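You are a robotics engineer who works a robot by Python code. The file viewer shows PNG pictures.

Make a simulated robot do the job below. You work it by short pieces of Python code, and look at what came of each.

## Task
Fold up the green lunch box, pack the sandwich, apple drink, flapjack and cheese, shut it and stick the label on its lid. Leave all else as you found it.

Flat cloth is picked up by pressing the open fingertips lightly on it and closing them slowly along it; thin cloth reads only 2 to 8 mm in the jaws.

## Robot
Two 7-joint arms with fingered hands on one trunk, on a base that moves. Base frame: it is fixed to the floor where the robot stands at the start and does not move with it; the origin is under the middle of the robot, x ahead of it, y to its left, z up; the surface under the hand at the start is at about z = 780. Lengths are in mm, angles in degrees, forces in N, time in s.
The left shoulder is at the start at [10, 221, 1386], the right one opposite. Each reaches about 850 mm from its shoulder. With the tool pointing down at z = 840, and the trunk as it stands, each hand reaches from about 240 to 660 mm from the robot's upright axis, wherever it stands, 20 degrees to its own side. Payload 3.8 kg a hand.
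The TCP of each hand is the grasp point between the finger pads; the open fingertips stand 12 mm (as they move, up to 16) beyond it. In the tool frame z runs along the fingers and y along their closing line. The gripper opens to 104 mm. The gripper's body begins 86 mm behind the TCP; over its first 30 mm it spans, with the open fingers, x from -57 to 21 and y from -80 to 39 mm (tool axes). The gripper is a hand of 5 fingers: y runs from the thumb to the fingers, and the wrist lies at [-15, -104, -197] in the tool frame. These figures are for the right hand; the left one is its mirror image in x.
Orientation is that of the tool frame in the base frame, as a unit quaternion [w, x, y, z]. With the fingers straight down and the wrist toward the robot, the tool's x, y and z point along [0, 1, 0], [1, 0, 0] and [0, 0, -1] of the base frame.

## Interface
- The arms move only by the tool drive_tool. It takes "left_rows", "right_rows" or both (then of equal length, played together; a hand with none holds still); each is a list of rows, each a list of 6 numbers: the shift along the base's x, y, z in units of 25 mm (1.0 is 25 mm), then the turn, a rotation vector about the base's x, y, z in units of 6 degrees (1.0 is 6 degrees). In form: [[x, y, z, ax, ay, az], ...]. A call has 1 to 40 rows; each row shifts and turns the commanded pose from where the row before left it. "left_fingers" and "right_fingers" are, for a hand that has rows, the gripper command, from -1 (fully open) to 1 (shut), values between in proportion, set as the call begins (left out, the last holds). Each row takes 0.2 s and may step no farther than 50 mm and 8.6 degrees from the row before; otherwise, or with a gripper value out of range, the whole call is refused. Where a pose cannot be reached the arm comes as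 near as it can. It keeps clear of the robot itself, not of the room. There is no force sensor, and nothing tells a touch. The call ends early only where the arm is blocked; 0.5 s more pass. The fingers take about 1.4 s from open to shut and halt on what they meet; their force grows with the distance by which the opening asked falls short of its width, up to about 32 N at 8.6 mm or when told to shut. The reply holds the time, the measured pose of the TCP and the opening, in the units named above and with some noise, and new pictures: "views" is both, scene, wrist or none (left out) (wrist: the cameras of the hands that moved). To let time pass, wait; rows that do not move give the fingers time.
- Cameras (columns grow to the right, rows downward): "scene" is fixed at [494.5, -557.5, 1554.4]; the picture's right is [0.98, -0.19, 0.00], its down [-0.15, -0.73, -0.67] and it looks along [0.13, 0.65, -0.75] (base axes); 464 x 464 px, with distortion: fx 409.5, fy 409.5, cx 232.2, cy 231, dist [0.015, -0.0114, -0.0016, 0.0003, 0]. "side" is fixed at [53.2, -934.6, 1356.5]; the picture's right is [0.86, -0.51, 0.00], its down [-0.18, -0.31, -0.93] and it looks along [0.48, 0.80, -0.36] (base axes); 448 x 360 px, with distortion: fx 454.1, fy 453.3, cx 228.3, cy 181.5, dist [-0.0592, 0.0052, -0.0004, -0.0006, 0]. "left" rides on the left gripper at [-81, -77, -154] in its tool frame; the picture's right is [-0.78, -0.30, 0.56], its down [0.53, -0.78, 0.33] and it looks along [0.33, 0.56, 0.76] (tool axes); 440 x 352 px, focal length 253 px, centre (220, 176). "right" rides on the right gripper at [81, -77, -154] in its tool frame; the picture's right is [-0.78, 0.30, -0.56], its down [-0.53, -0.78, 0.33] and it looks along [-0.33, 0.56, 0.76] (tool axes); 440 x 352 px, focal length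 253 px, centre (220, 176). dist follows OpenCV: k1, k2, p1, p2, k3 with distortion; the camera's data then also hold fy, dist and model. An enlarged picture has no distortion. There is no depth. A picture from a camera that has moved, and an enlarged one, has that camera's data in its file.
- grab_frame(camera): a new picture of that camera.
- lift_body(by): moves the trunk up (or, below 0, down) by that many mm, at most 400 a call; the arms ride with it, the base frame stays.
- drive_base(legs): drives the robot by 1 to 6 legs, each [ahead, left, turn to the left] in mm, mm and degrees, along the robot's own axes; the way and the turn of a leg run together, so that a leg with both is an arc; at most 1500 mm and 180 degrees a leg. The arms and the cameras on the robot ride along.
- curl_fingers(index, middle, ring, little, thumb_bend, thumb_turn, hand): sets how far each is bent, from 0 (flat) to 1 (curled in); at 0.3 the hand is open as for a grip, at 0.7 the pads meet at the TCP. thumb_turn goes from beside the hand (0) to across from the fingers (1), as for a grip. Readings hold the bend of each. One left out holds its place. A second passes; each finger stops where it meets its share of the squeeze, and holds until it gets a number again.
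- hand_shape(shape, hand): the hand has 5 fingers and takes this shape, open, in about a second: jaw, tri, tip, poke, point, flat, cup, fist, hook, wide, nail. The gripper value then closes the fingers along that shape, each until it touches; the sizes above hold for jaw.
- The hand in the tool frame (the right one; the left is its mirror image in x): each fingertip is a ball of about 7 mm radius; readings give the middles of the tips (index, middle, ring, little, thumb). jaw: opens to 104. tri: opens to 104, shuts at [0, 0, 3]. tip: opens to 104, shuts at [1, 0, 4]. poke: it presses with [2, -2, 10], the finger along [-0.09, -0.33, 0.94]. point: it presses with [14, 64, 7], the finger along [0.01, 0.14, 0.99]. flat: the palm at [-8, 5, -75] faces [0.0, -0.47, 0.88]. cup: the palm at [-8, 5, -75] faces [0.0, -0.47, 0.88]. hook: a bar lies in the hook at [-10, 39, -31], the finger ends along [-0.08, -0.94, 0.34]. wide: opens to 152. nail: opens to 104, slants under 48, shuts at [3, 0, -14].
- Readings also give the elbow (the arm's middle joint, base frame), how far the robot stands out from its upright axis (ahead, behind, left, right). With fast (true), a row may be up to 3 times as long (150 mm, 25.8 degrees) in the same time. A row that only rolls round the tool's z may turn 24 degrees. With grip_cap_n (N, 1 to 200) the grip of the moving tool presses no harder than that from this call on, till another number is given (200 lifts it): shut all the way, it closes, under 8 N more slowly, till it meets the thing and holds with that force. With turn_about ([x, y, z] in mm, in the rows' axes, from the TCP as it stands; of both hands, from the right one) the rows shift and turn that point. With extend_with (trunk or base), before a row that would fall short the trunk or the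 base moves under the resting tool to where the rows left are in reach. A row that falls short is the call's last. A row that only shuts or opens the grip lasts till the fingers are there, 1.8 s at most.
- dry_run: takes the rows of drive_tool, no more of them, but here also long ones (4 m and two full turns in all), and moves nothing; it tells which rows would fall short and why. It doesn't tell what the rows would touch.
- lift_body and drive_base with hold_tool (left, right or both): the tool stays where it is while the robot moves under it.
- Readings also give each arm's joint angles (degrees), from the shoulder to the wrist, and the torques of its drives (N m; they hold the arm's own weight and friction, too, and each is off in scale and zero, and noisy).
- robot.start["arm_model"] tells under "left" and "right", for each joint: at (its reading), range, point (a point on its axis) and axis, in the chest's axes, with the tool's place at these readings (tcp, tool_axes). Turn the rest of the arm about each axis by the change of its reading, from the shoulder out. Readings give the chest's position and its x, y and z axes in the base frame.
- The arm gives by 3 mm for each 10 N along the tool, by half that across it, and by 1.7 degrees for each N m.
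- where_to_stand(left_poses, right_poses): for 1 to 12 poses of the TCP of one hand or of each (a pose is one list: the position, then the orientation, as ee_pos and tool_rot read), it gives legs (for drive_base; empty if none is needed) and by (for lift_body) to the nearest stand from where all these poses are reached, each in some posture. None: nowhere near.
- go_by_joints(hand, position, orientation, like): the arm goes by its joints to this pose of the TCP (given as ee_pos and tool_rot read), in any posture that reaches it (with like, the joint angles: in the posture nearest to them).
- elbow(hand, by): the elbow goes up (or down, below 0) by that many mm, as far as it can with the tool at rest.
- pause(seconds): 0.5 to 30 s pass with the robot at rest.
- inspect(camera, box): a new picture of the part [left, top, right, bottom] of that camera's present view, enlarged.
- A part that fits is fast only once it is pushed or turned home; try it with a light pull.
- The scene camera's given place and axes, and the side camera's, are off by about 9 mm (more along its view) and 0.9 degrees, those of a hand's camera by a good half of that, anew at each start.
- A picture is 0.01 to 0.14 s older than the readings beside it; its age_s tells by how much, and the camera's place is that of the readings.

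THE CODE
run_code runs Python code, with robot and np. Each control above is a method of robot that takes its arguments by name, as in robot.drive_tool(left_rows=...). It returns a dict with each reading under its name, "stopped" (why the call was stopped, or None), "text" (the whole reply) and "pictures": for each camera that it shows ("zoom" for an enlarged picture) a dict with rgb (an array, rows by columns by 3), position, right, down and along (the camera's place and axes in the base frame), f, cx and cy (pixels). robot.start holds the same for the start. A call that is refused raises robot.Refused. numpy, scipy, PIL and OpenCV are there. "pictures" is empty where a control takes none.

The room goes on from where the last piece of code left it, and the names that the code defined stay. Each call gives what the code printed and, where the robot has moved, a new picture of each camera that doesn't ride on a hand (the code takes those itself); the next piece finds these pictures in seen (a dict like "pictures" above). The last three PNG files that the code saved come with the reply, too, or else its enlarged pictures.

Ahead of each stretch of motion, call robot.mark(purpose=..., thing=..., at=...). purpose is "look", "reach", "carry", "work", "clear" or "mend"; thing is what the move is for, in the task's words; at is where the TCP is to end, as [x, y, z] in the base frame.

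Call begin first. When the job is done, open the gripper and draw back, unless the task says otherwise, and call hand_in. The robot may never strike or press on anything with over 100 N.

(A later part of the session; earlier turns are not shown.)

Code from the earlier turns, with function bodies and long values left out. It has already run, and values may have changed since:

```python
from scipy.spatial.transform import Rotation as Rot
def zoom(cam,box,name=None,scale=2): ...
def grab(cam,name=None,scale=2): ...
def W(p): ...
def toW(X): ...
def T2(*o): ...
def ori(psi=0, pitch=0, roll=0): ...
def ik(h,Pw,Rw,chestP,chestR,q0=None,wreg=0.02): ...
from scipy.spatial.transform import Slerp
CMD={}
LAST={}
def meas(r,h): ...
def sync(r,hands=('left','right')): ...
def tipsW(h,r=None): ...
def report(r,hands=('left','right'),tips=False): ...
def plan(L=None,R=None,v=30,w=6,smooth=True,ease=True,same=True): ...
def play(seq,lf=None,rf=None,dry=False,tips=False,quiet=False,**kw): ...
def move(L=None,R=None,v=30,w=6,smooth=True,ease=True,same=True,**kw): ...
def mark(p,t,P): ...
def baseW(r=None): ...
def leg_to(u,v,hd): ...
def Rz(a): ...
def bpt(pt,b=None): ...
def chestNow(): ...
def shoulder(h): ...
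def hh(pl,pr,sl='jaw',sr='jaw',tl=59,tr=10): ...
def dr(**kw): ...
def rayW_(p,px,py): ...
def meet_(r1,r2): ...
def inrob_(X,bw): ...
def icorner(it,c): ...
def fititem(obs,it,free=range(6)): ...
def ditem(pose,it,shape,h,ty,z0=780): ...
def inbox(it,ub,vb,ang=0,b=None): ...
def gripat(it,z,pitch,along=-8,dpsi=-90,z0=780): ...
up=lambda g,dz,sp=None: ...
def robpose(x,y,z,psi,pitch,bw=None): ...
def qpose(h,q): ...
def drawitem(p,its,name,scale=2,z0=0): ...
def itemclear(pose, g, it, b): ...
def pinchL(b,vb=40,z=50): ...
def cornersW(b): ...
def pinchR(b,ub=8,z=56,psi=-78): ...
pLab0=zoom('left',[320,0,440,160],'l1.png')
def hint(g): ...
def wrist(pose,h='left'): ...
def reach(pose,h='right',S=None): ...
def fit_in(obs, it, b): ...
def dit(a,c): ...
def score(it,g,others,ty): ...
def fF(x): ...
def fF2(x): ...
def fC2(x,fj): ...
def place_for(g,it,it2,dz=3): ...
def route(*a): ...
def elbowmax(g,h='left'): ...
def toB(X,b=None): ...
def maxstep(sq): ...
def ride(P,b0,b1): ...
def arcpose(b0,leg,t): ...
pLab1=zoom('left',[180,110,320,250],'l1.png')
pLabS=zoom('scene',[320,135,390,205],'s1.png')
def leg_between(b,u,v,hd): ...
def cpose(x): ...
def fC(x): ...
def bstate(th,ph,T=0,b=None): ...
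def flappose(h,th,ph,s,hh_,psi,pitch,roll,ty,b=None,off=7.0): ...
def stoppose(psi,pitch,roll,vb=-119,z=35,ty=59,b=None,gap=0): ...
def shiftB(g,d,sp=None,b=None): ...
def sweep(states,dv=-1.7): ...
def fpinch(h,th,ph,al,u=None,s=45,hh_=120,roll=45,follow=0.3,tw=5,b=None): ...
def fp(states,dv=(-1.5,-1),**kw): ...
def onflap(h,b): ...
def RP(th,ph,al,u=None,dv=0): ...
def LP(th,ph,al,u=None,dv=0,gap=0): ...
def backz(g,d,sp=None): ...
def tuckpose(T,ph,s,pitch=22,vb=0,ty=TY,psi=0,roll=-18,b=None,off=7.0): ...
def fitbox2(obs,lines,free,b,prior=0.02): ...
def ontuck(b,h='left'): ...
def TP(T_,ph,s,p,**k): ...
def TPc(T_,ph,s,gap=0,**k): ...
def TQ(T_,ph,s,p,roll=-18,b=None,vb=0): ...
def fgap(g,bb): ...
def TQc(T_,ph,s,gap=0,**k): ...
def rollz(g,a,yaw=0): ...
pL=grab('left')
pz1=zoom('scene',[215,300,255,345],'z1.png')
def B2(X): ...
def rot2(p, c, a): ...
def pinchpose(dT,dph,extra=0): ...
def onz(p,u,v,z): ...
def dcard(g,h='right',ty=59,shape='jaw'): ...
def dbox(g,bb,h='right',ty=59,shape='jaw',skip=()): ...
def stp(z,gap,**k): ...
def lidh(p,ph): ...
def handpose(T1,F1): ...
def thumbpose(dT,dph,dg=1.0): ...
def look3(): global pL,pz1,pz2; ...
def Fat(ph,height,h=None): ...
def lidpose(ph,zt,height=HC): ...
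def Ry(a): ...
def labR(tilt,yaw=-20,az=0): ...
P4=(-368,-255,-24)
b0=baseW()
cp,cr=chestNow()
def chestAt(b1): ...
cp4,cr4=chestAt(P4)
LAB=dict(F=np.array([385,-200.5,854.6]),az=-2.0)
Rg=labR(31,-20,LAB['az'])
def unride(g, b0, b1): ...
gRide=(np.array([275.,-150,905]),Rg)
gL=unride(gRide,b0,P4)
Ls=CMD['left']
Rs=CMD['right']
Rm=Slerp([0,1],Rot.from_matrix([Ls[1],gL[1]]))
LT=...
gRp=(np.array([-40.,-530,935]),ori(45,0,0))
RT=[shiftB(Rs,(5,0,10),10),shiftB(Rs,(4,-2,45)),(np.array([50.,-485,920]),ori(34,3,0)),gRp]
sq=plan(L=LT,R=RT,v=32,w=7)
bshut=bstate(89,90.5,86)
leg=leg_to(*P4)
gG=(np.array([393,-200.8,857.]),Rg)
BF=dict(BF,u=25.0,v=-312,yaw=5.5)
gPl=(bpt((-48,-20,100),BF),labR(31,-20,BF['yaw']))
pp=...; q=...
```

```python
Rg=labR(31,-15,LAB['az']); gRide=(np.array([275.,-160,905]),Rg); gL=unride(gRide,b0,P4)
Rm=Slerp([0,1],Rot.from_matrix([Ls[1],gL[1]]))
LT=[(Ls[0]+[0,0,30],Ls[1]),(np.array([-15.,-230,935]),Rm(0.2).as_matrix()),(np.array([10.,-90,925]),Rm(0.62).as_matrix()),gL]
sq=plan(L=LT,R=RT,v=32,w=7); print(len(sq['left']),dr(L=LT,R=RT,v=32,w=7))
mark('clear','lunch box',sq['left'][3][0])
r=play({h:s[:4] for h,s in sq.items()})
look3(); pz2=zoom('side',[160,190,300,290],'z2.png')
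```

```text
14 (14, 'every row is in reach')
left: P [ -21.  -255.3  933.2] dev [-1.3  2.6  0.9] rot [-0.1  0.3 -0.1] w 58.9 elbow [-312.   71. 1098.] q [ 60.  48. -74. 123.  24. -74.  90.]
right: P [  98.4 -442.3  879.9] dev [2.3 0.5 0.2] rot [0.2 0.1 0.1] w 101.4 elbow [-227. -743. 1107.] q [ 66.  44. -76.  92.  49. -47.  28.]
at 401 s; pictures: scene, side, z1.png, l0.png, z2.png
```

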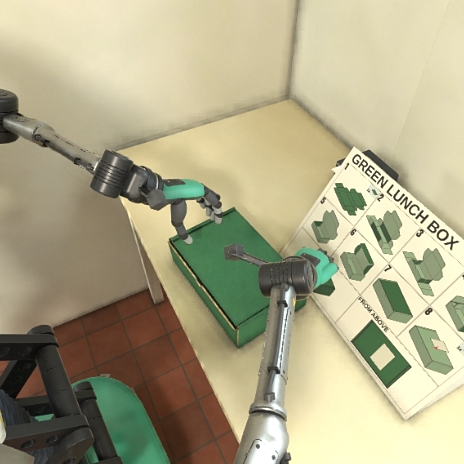

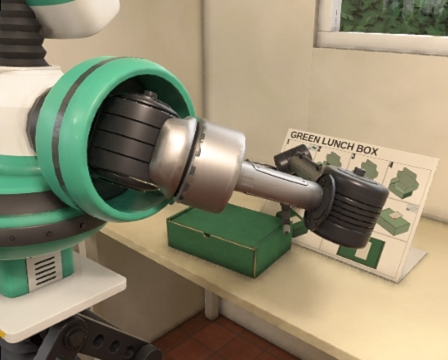

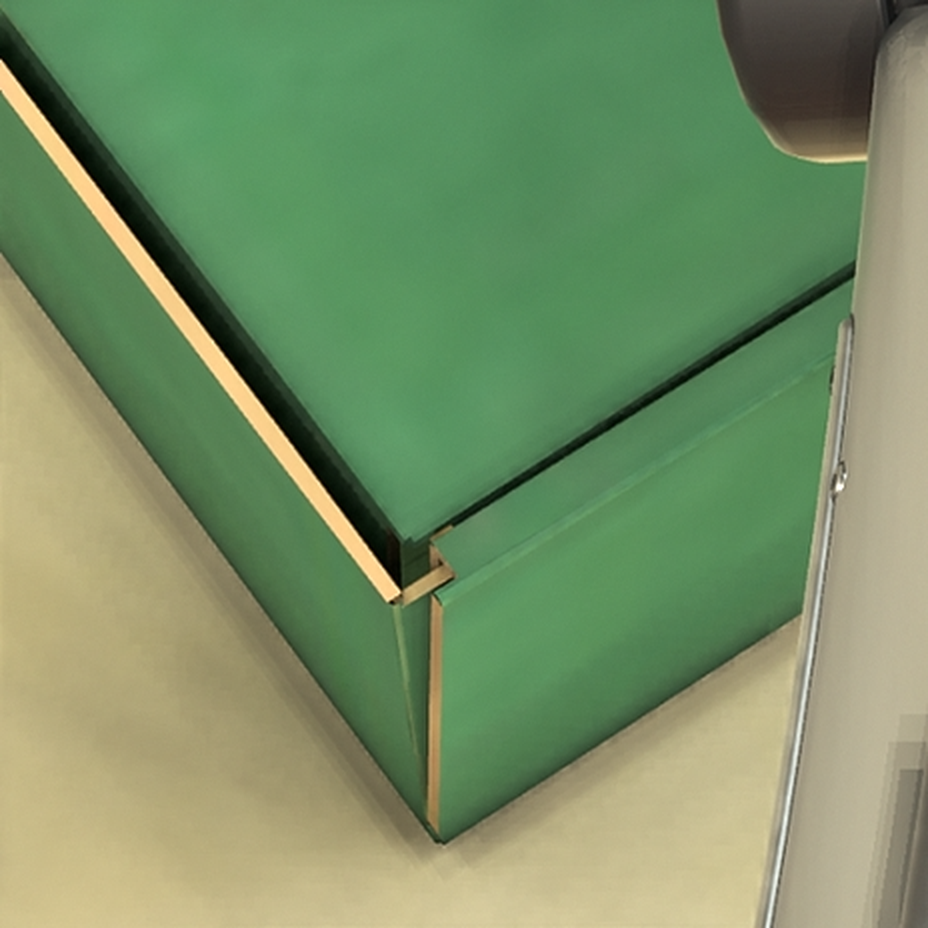

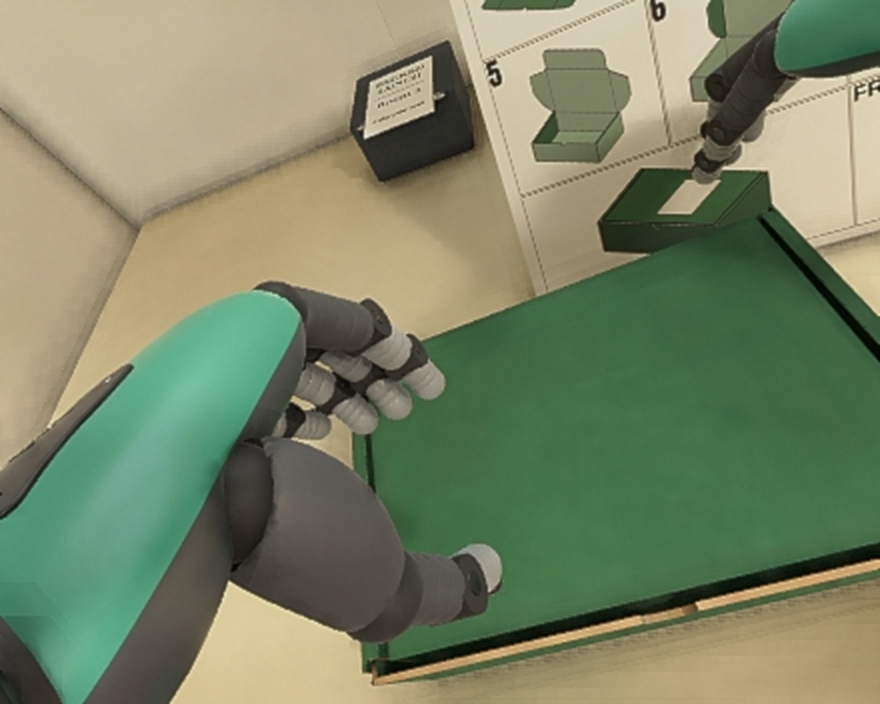

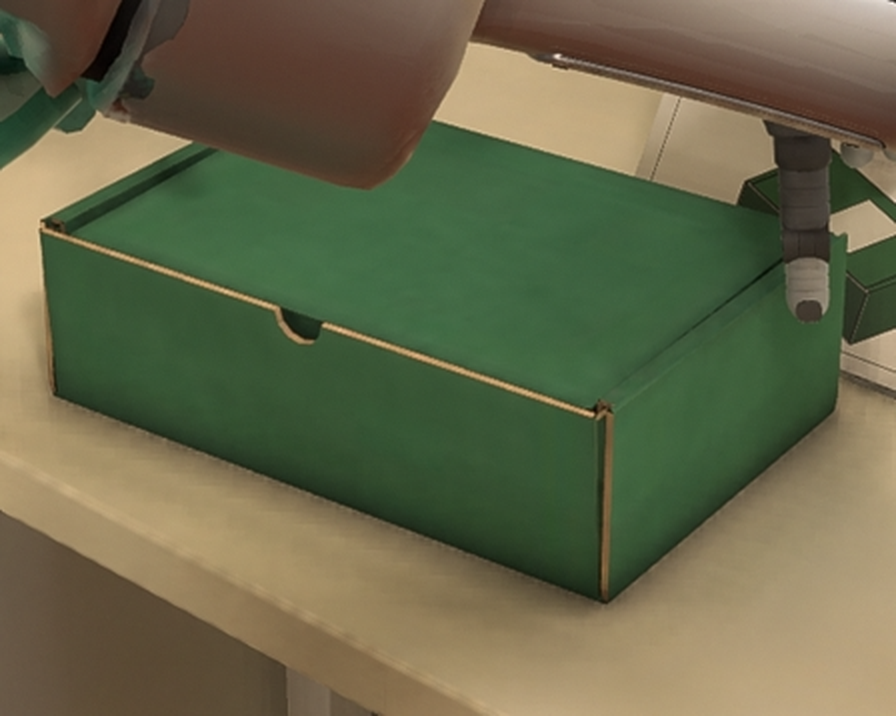

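```python
pShutL=pL; pShutD=pz2; pShutS=pz1
mark('reach','label',gG[0])
r=play({h:s[4:] for h,s in sq.items()})
el=toW(LAST['left_elbow']); leg=leg_to(*P4); b0=baseW()
print([ride(el,b0,arcpose(b0,leg,t_)).tolist() for t_ in (0.25,0.5,0.75,1)])
pS=zoom('scene',[130,180,320,370],'s1.png')
```

```text
left: P [ 28.5  25.1 905.5] dev [-0.7  1.9  0.5] rot [-0.1  0.2 -0.2] w 59.1 elbow [-419.  128. 1111.] q [ 39.  69. -78. 102. -61. -62. 141.]
right: P [ -38.9 -527.8  935.4] dev [1.1 2.2 0.4] rot [-0.1 -0.2  0.1] w 101.4 elbow [-331. -848. 1170.] q [ 66.  75. -73. 122.  73. -48.   7.]
[[-333.0, 148.0, 1111.0], [-246.0, 157.0, 1111.0], [-158.0, 155.0, 1111.0], [-71.0, 143.0, 1111.0]]
at 405 s; pictures: scene, side, s1.png
```

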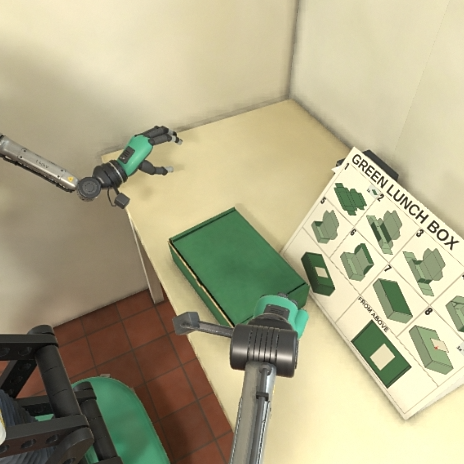

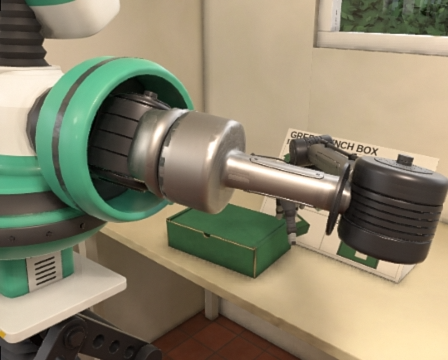

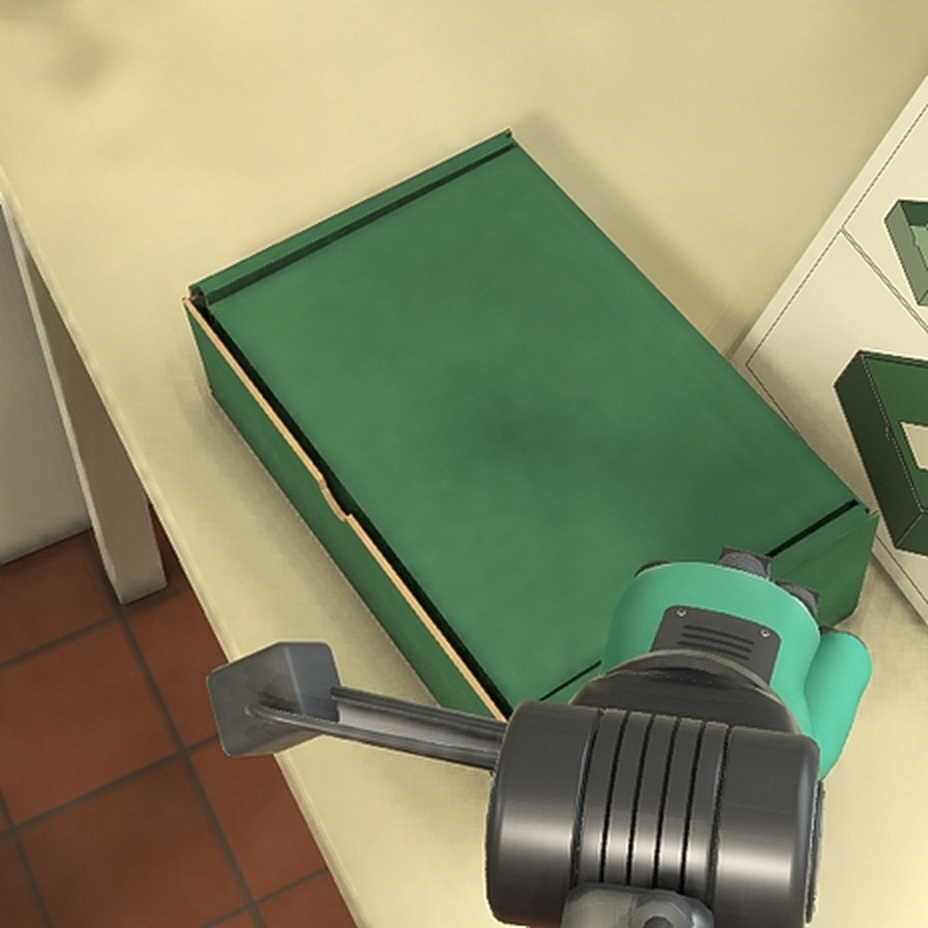

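```python
bP3=baseW()
r=robot.drive_base(legs=[leg]); LAST.update({k:v for k,v in r.items() if k!='pictures'}); sync(r); report(r); print(baseW(),shoulder('left'),r['stopped'])
r=robot.hand_shape(shape='tri',hand='left'); report(r,['left'],True)
P,R=meas(LAST,'left'); print(((tipsW('left')-P)@R).round(1))
pL=grab('left','l0.png')
```

```text
left: P [ 277.1 -159.3  903.8] dev [0. 0. 0.] rot [0. 0. 0.] w 59.1 elbow [ -72.  140. 1108.] q [ 39.  69. -78. 102. -61. -62. 141.]
right: P [ -42.5 -614.6  933.3] dev [0. 0. 0.] rot [0. 0. 0.] w 101.4 elbow [-452. -761. 1170.] q [ 66.  75. -73. 121.  73. -48.   7.]
[-371.8 -255.5  -23.8] [-249.8  -63.6 1213.6] None
left: P [ 274.8 -158.8  905.8] dev [-2.3  0.5  2. ] rot [0. 0. 0.] w 98.6 elbow [ -70.  144. 1110.] q [ 39.  69. -78. 102. -61. -63. 141.]
   tips [[305.0, -170.1, 954.0], [311.9, -152.4, 953.0], [234.6, -120.1, 921.3], [233.1, -107.2, 922.3], [245.7, -157.9, 854.1]] bend [0.31, 0.3, 0.93, 0.93, 0.33, 0.97]
[[ -9.5  57.1   3.7]
 [  9.4  59.4   4.6]
 [ 24.5  -8.4 -51.8]
 [ 36.3  -8.7 -57.3]
 [  0.2 -59.3   1.9]]
at 408 s; pictures: scene, side, l0.png
```

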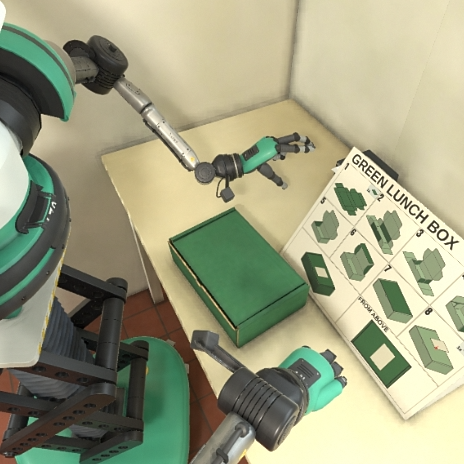

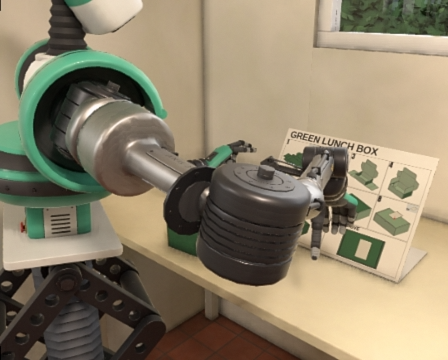

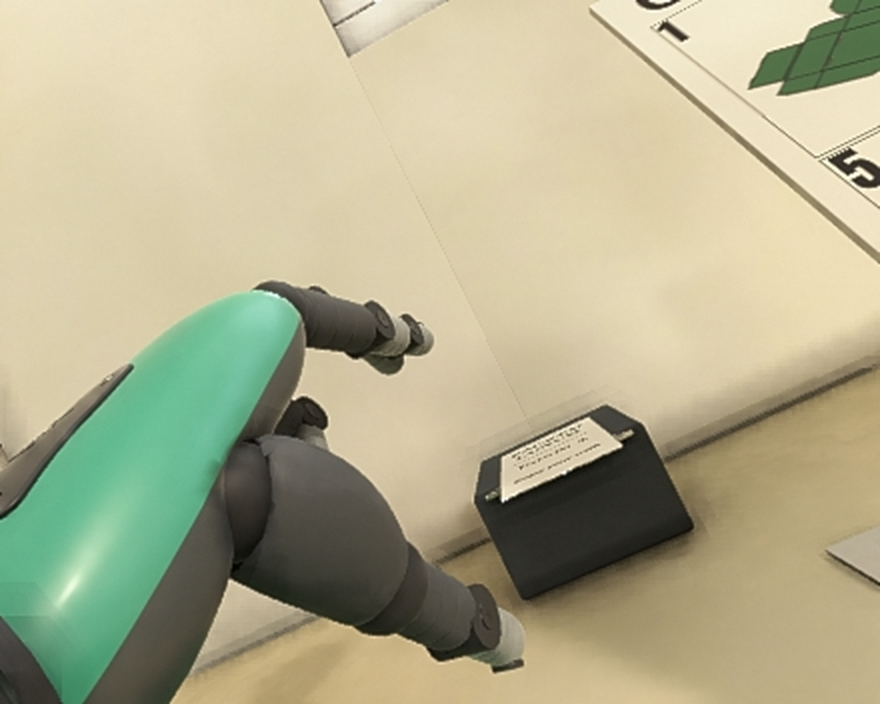

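```python
pLz=zoom('left',[230,185,340,273],'l1.png')
pSz=zoom('scene',[318,140,358,180],'s2.png')
```

```text
at 408 s; pictures: l1.png, s2.png
```

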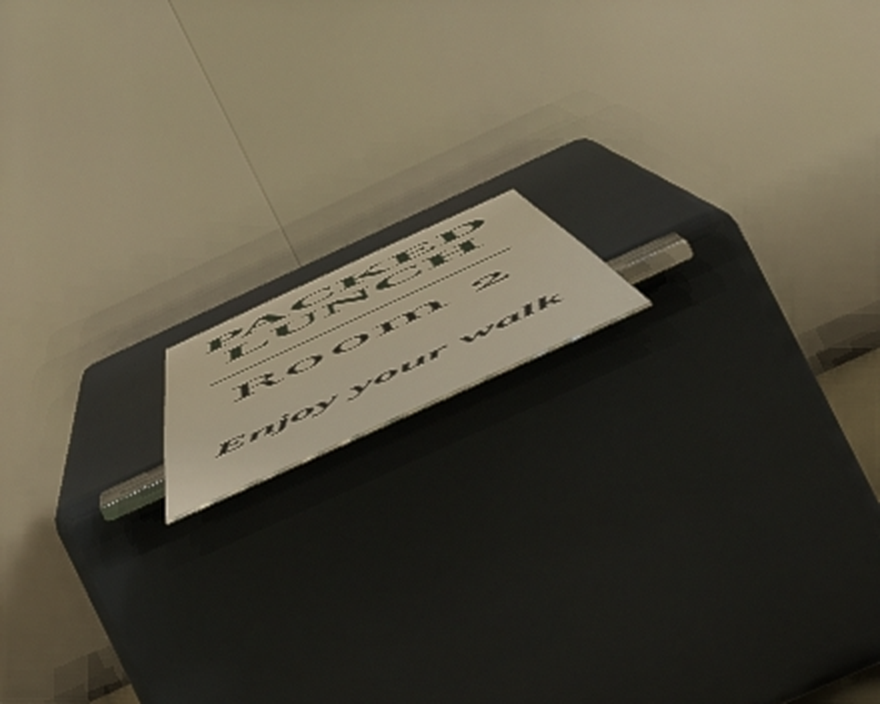

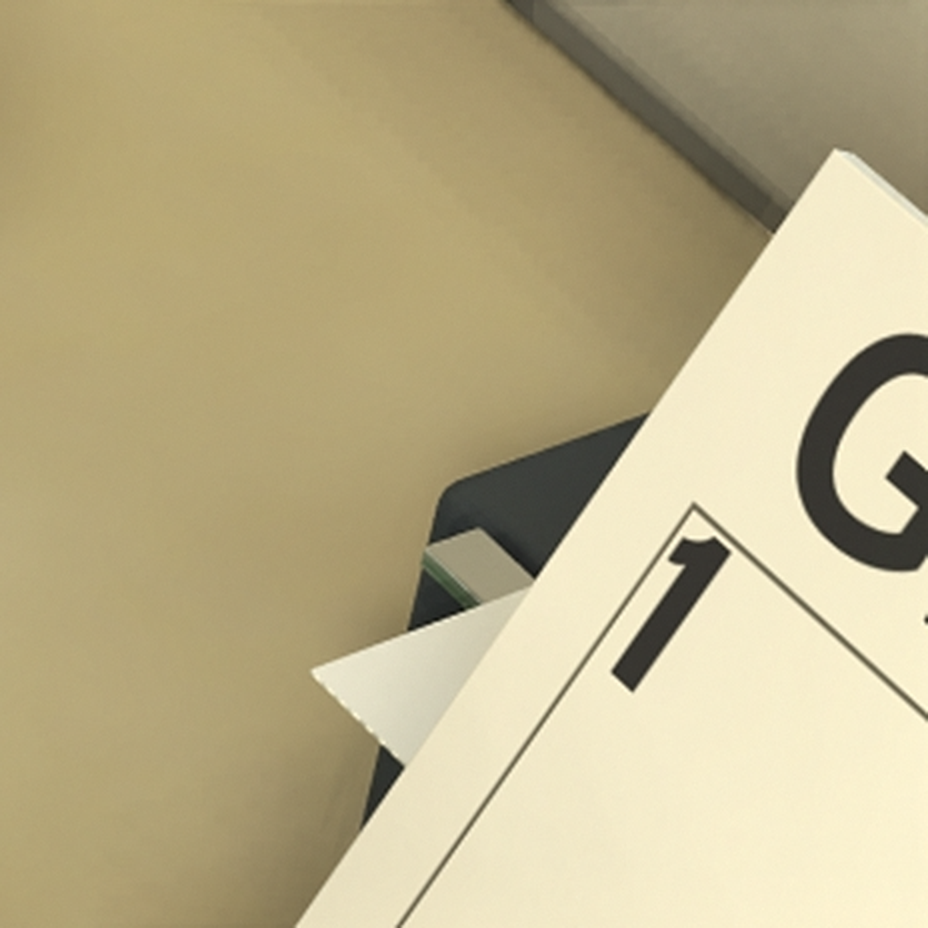

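```python
FL=T2((pLab0,682,596),(pLab1,490,569),(pSz,312,672),(pLz,166,523)); FR=T2((pLab1,662,247),(pLz,652,303)); BL=T2((pLab0,656,160),(pLz,166,349)); BR=T2((pLab1,302,137),(pLz,514,190))
print(FL,FR,BL,BR,sep='\n'); print('barL',T2((pLz,101,507),(pSz,422,552),(pLab0,608,503)),'barR',T2((pLz,692,246),(pLab1,597,174)))
print(np.linalg.norm(FL[0]-FR[0]),np.linalg.norm(FL[0]-BL[0]),np.linalg.norm(FR[0]-BR[0]))
gG=(np.array([393.5,-201,857.]),Rg); gPre=(gG[0]+[-32,6,1],Rg)
LT=[(np.array([325.,-182,872]),Rg),gPre]
print(dr(L=LT+[gG,(gG[0]+[0,0,60],Rg)],v=20,w=5))
for g in LT+[gG]: print(dcard(g,'left',20),wrist(g).round(),reach(g,'left'))
```

```text
(array([ 387.2, -163.2,  852.5]), array([2.1, 0.9, 0.5, 0.9]))
(array([ 385.7, -239.1,  851.9]), array([0.1, 0.1]))
(array([ 504.7, -166.9,  852.4]), array([1.3, 1.3]))
(array([ 500.4, -241.9,  852.3]), array([0.1, 0.1]))
barL (array([ 411.7, -152.4,  852.6]), array([0.9, 0.9, 1.8])) barR (array([ 409.8, -252. ,  850.7]), array([0.1, 0.1]))
75.91112918100228 117.57772487453654 114.68610186118082
(12, 'every row is in reach')
(80.4, 'cam') [ 114. -109.  879.] 498
(47.8, 'cam') [ 150. -122.  865.] 535
(35.1, 'cam') [ 182. -128.  864.] 561
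at 408 s; pictures: scene, side
```

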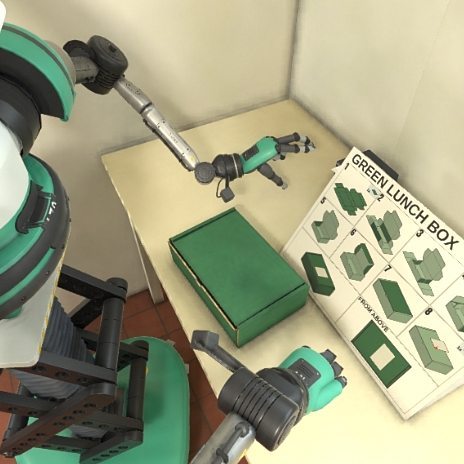

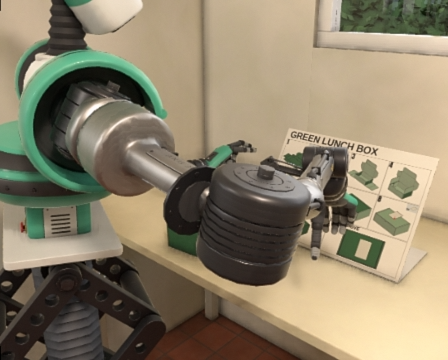

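```python
gG=(np.array([394.5,-200.7,855.5]),Rg); gPre=(gG[0]+[-28,4,0.5],Rg)
LT=[(np.array([328.,-172,888]),Rg),(np.array([352.,-190,863]),Rg),gPre]
def dshut(X):
    Y=B2(X); d=np.maximum(np.abs(Y[:2]-[-3,0])-[94,137],0); return np.sqrt((d**2).sum()+max(Y[2]-78,0)**2)
sq=plan(L=LT,v=20,w=5)
print([(round(dshut(wrist(g))),round(dshut(g[0]+g[1]@np.array([-81,-77,-154])))) for g in sq['left']])
mark('reach','label',gG[0])
r=play(sq,lf=0.5,tips=True)
P,R=meas(LAST,'left'); print(((tipsW('left')-P)@R).round(1))
pL=grab('left','l0.png'); pLz2=zoom('left',[170,150,320,270],'l1.png'); pSz=zoom('scene',[300,135,360,195],'s2.png')
```

```text
[(97, 64), (91, 61), (83, 60), (77, 60), (69, 59), (64, 61), (65, 68), (68, 73)]
left: P [ 364.7 -195.8  859.2] dev [-1.8  0.9  3.2] rot [ 0.1  0.3 -0.3] w 23.8 elbow [ -41.   65. 1055.] q [ 44.  50. -76.  72. -67. -52. 150.]
   tips [[375.7, -204.8, 875.3], [381.0, -188.4, 873.1], [322.3, -155.4, 877.7], [319.5, -142.4, 878.7], [356.4, -195.9, 838.6]] bend [0.6, 0.6, 0.95, 0.96, 0.61, 1.0]
[[ -7.9  19.7   3.5]
 [  9.5  20.2   4.1]
 [ 25.1  -7.1 -55.6]
 [ 36.7  -8.  -62.2]
 [  0.5 -21.9   3.6]]
at 410 s; pictures: scene, side, l0.png, l1.png, s2.png
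```

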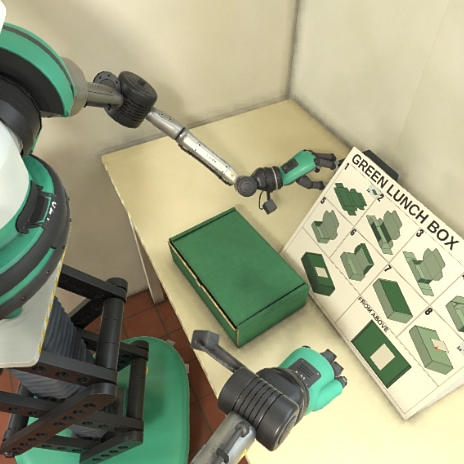

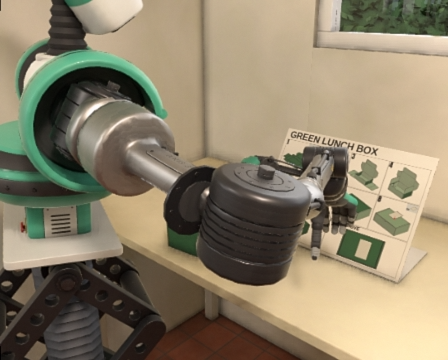

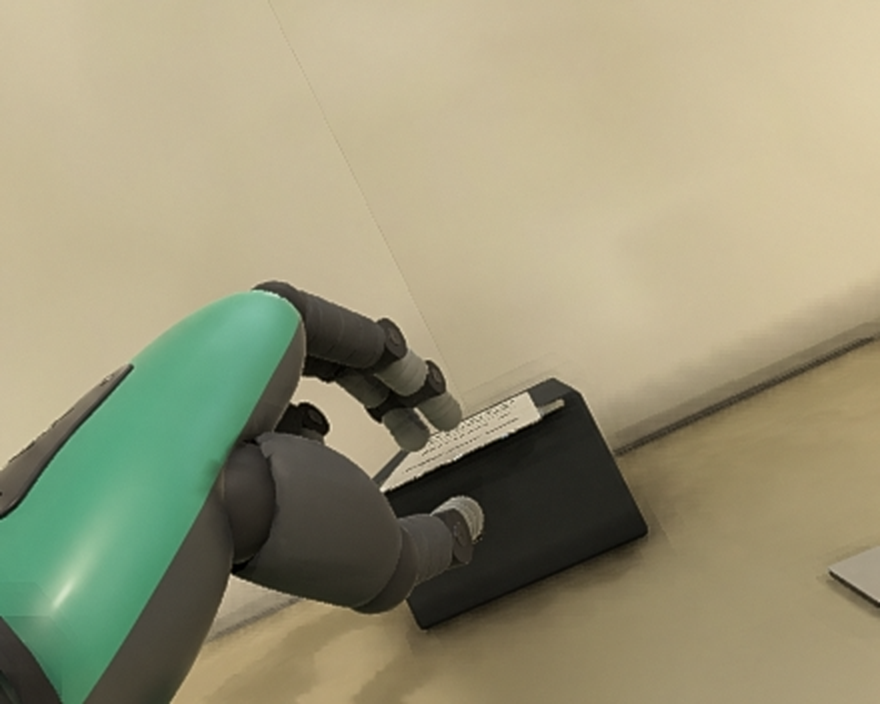

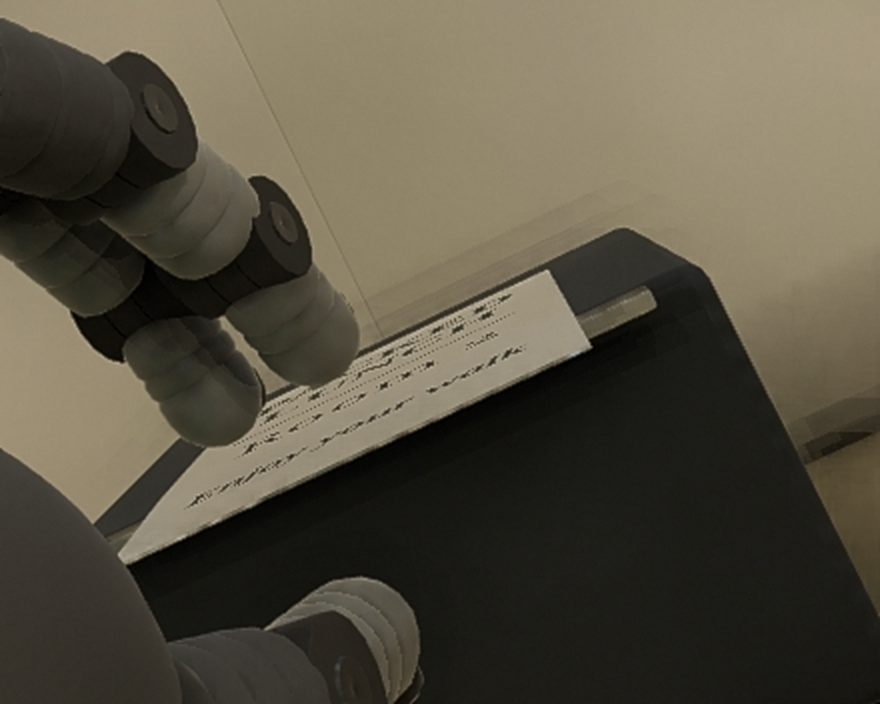

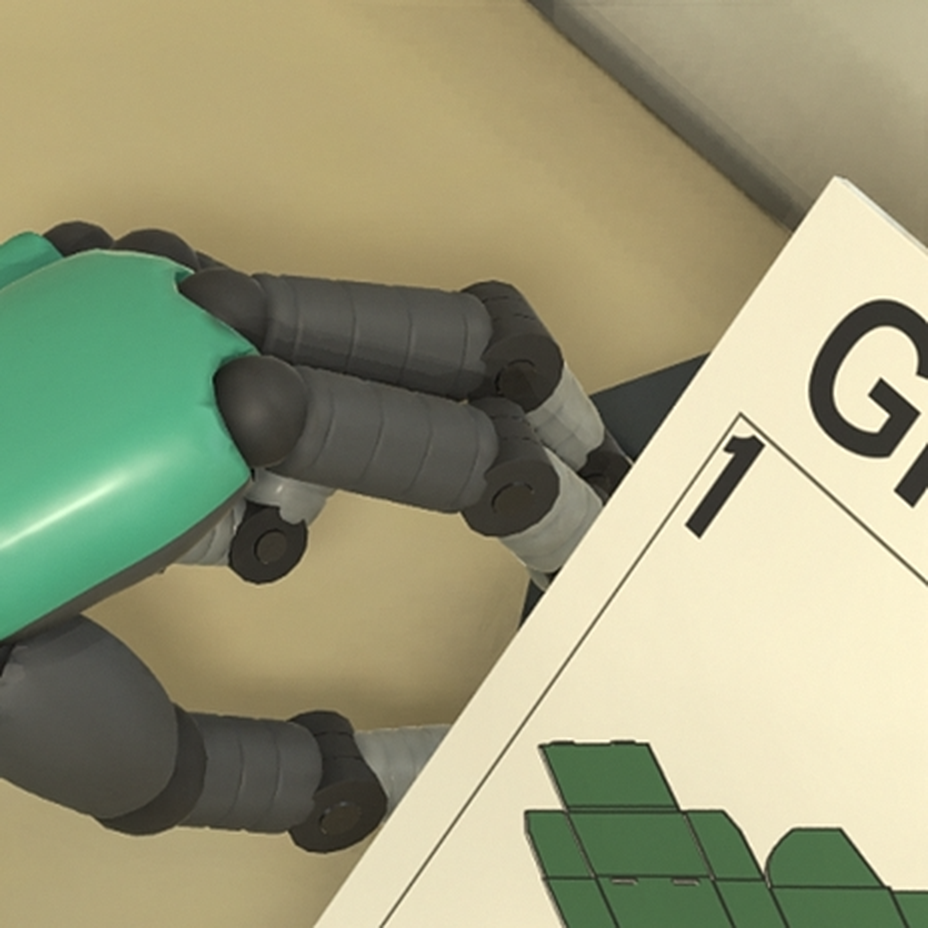

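```python
print(T2((pLab1,662,247),(pLz,652,303),(pLz2,591,348)),T2((pLz,166,523),(pLz2,126,564),(pLab1,490,569)))
gGc=(gG[0]+[1.5,-0.8,-2.5],Rg)
r=move(L=[gGc],v=12,w=4,tips=True)
pLz3=zoom('left',[170,150,320,270],'l1.png')
tw=tipsW('left'); assert tw[4][0]>383 and tw[4][2]<846 and tw[1][2]>860, tw
r=play({'left':[gGc]},lf=1,grip_cap_n=8,tips=True)
P,R=meas(LAST,'left'); print(((tipsW('left')-P)@R).round(1))
pLz4=zoom('left',[170,150,320,270],'l2.png'); pSz=zoom('scene',[300,135,360,195],'s2.png')
```

```text
(array([ 385.6, -238.9,  852. ]), array([0.3, 0.1, 0.4])) (array([ 388.2, -163.1,  851.8]), array([0.8, 1.8, 1. ]))
left: P [ 393.2 -202.3  854.8] dev [-2.8 -0.8  1.8] rot [ 0.1  0.3 -0.3] w 24.9 elbow [ -27.   37. 1052.] q [ 48.  44. -78.  62. -70. -49. 154.]
   tips [[404.2, -211.3, 870.9], [409.5, -194.9, 868.7], [350.8, -161.9, 873.3], [347.9, -148.9, 874.3], [384.8, -202.4, 834.2]] bend [0.6, 0.6, 0.95, 0.96, 0.61, 1.0]
left: P [ 394.2 -202.9  856.8] dev [-1.8 -1.4  3.8] rot [-0.1 -0.3 -0.1] w 2.5 elbow [ -29.   39. 1052.] q [ 48.  44. -78.  62. -70. -50. 155.]
   tips [[400.1, -212.5, 862.5], [405.1, -195.6, 863.4], [348.4, -160.8, 876.8], [345.0, -148.6, 876.6], [393.6, -203.1, 851.8]] bend [0.69, 0.67, 0.98, 0.99, 0.72, 1.0]
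[[ -8.5   8.1   4.8]
 [  8.8  11.1   3.5]
 [ 25.7  -6.9 -59.7]
 [ 36.6  -9.  -65.9]
 [  0.3  -4.6   2. ]]
at 413 s; pictures: scene, side, l1.png, l2.png, s2.png
```

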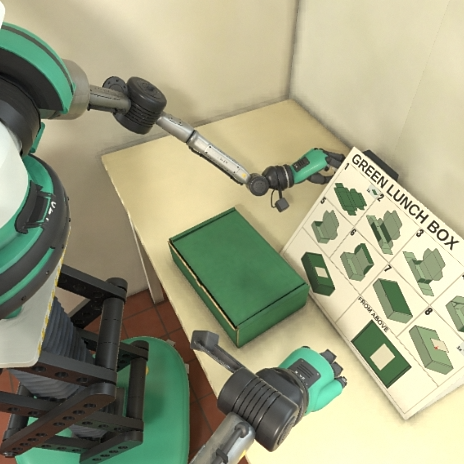

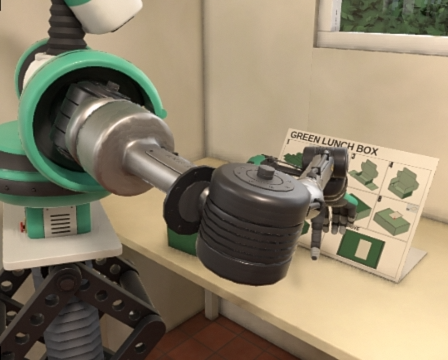

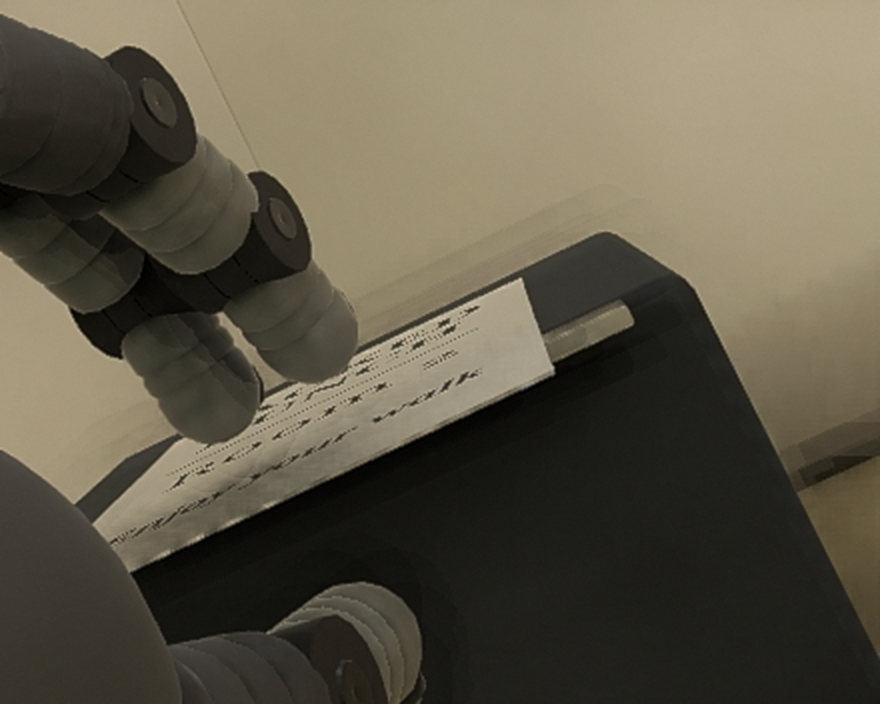

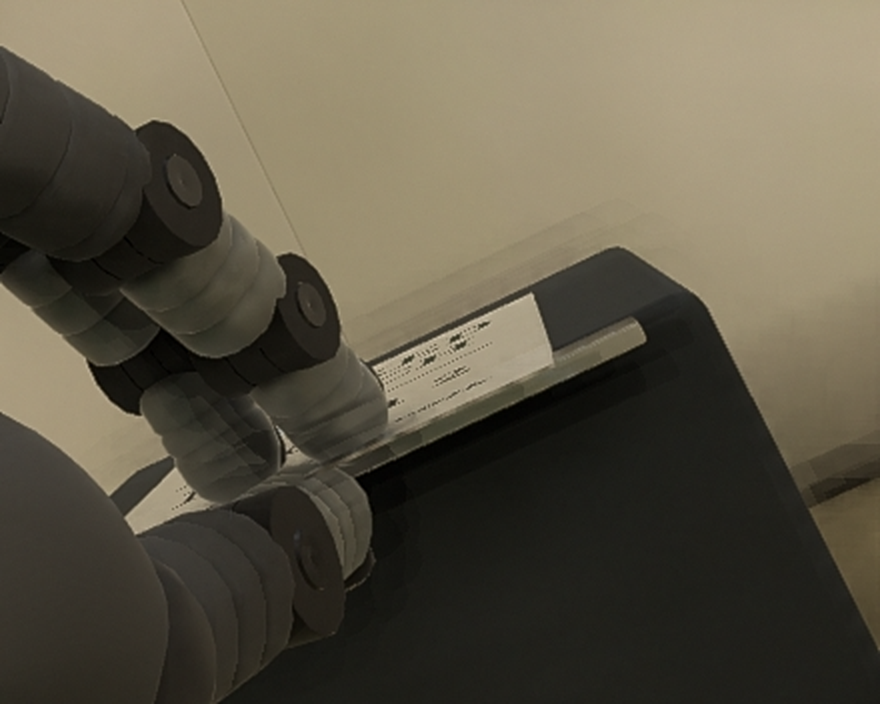

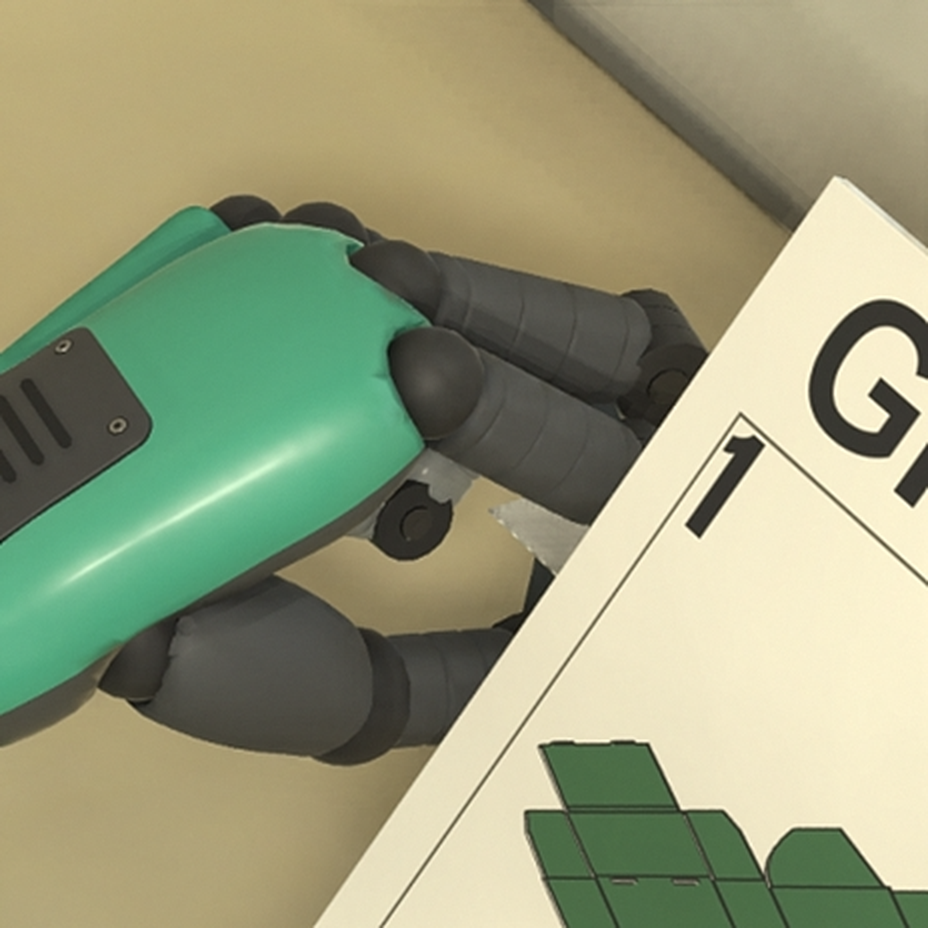

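```python
Gp=CMD['left']
def peel(h,k=0.41): return (Gp[0]+np.array([k*h,-0.035*k*h,h]),Gp[1])
print(dr(L=[peel(85)],v=8,w=4))
mark('work','label (peel it off the dispenser)',peel(85)[0])
r=move(L=[peel(22)],v=6,w=4,tips=True)
pLz5=zoom('left',[170,150,340,286],'l2.png'); pSz=zoom('scene',[300,125,390,215],'s2.png')
```

```text
(13, 'every row is in reach')
left: P [ 403.6 -201.9  877.2] dev [-1.5 -0.   2.2] rot [-0. -0.  0.] w 3.0 elbow [ -29.   48. 1060.] q [ 49.  46. -77.  65. -67. -47. 152.]
   tips [[408.3, -211.0, 881.4], [411.5, -193.1, 881.2], [354.1, -158.9, 902.6], [352.1, -146.0, 902.2], [402.5, -202.9, 871.3]] bend [0.7, 0.7, 1.0, 1.0, 0.72, 1.0]
at 415 s; pictures: scene, side, l2.png, s2.png
```

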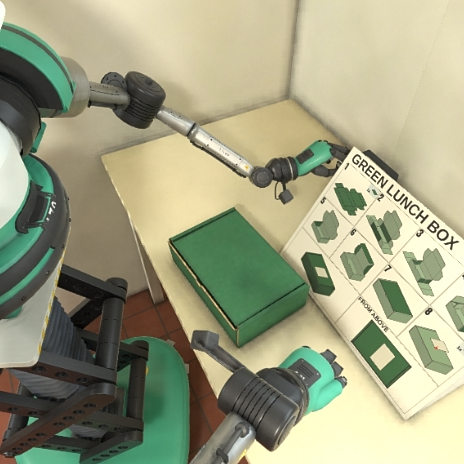

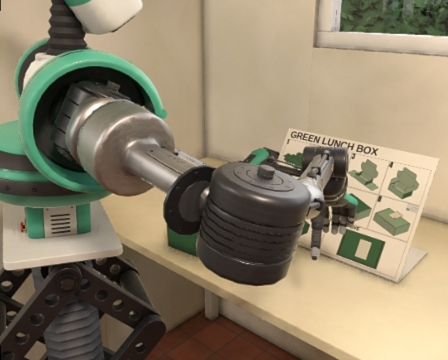

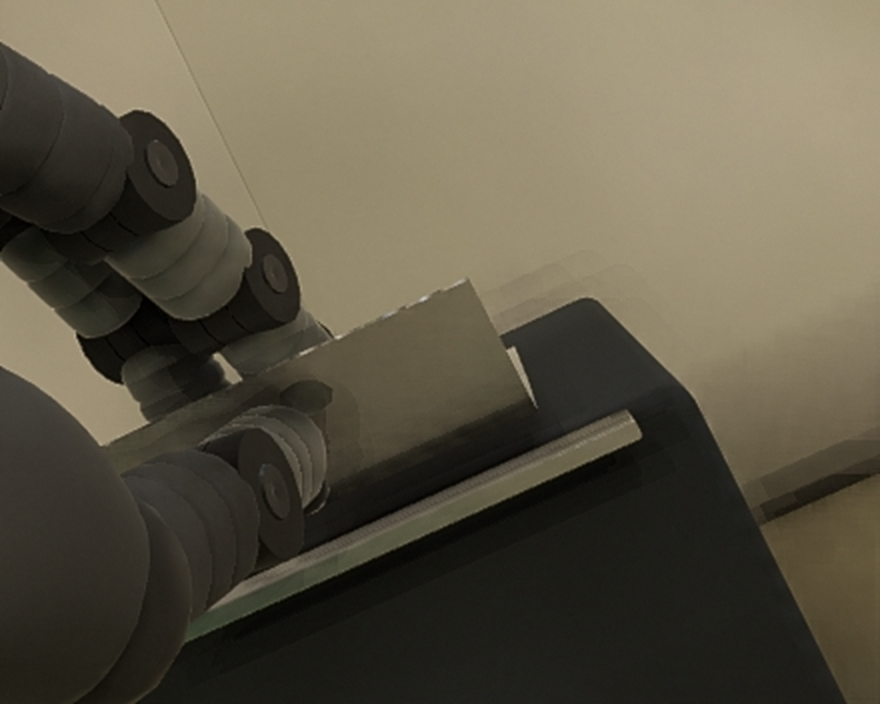

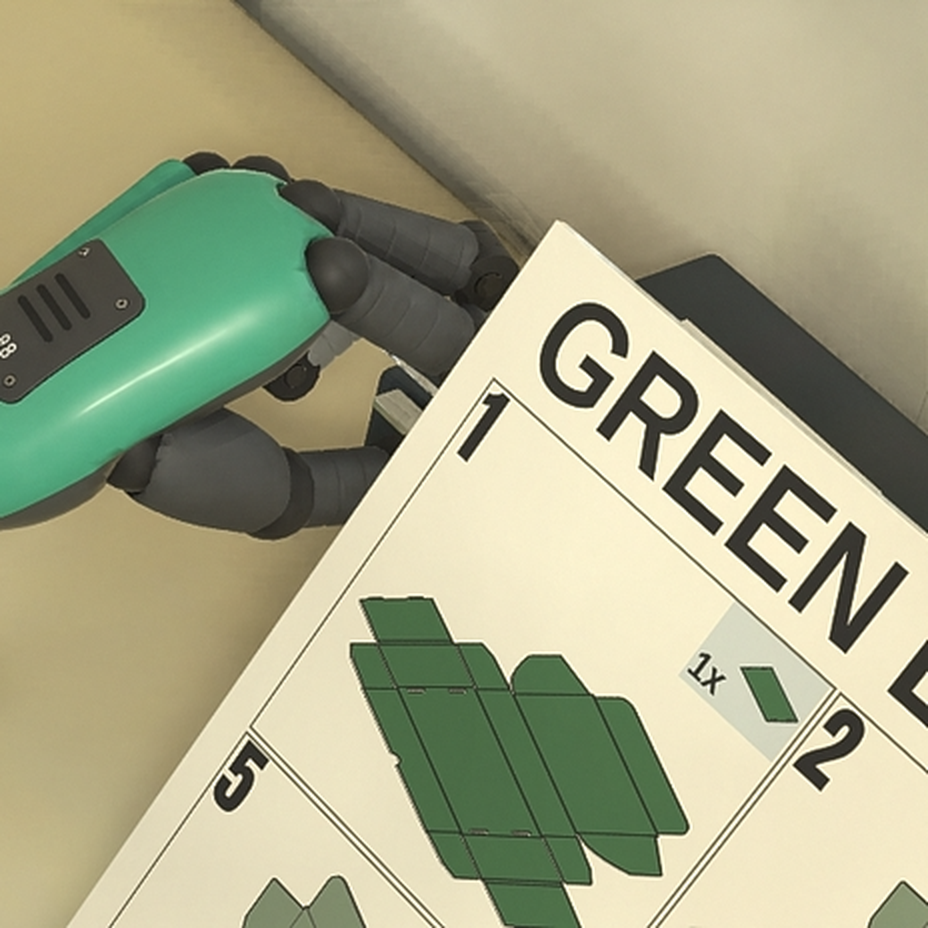

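```python
r=move(L=[peel(55,0.36)],v=7,w=4,tips=True)
pLz6=zoom('left',[170,150,370,310],'l2.png'); pSz=zoom('scene',[300,125,390,215],'s2.png')
```

```text
left: P [ 413.3 -202.6  909.6] dev [-2.5 -0.4  1.6] rot [-0.   0.1 -0.1] w 3.7 elbow [ -22.   54. 1073.] q [ 51.  49. -75.  69. -64. -44. 147.]
   tips [[417.3, -211.4, 914.0], [421.1, -194.6, 914.3], [363.9, -159.5, 935.1], [362.0, -146.5, 934.7], [412.0, -202.8, 904.1]] bend [0.71, 0.7, 1.0, 1.0, 0.72, 1.0]
at 416 s; pictures: scene, side, l2.png, s2.png
```

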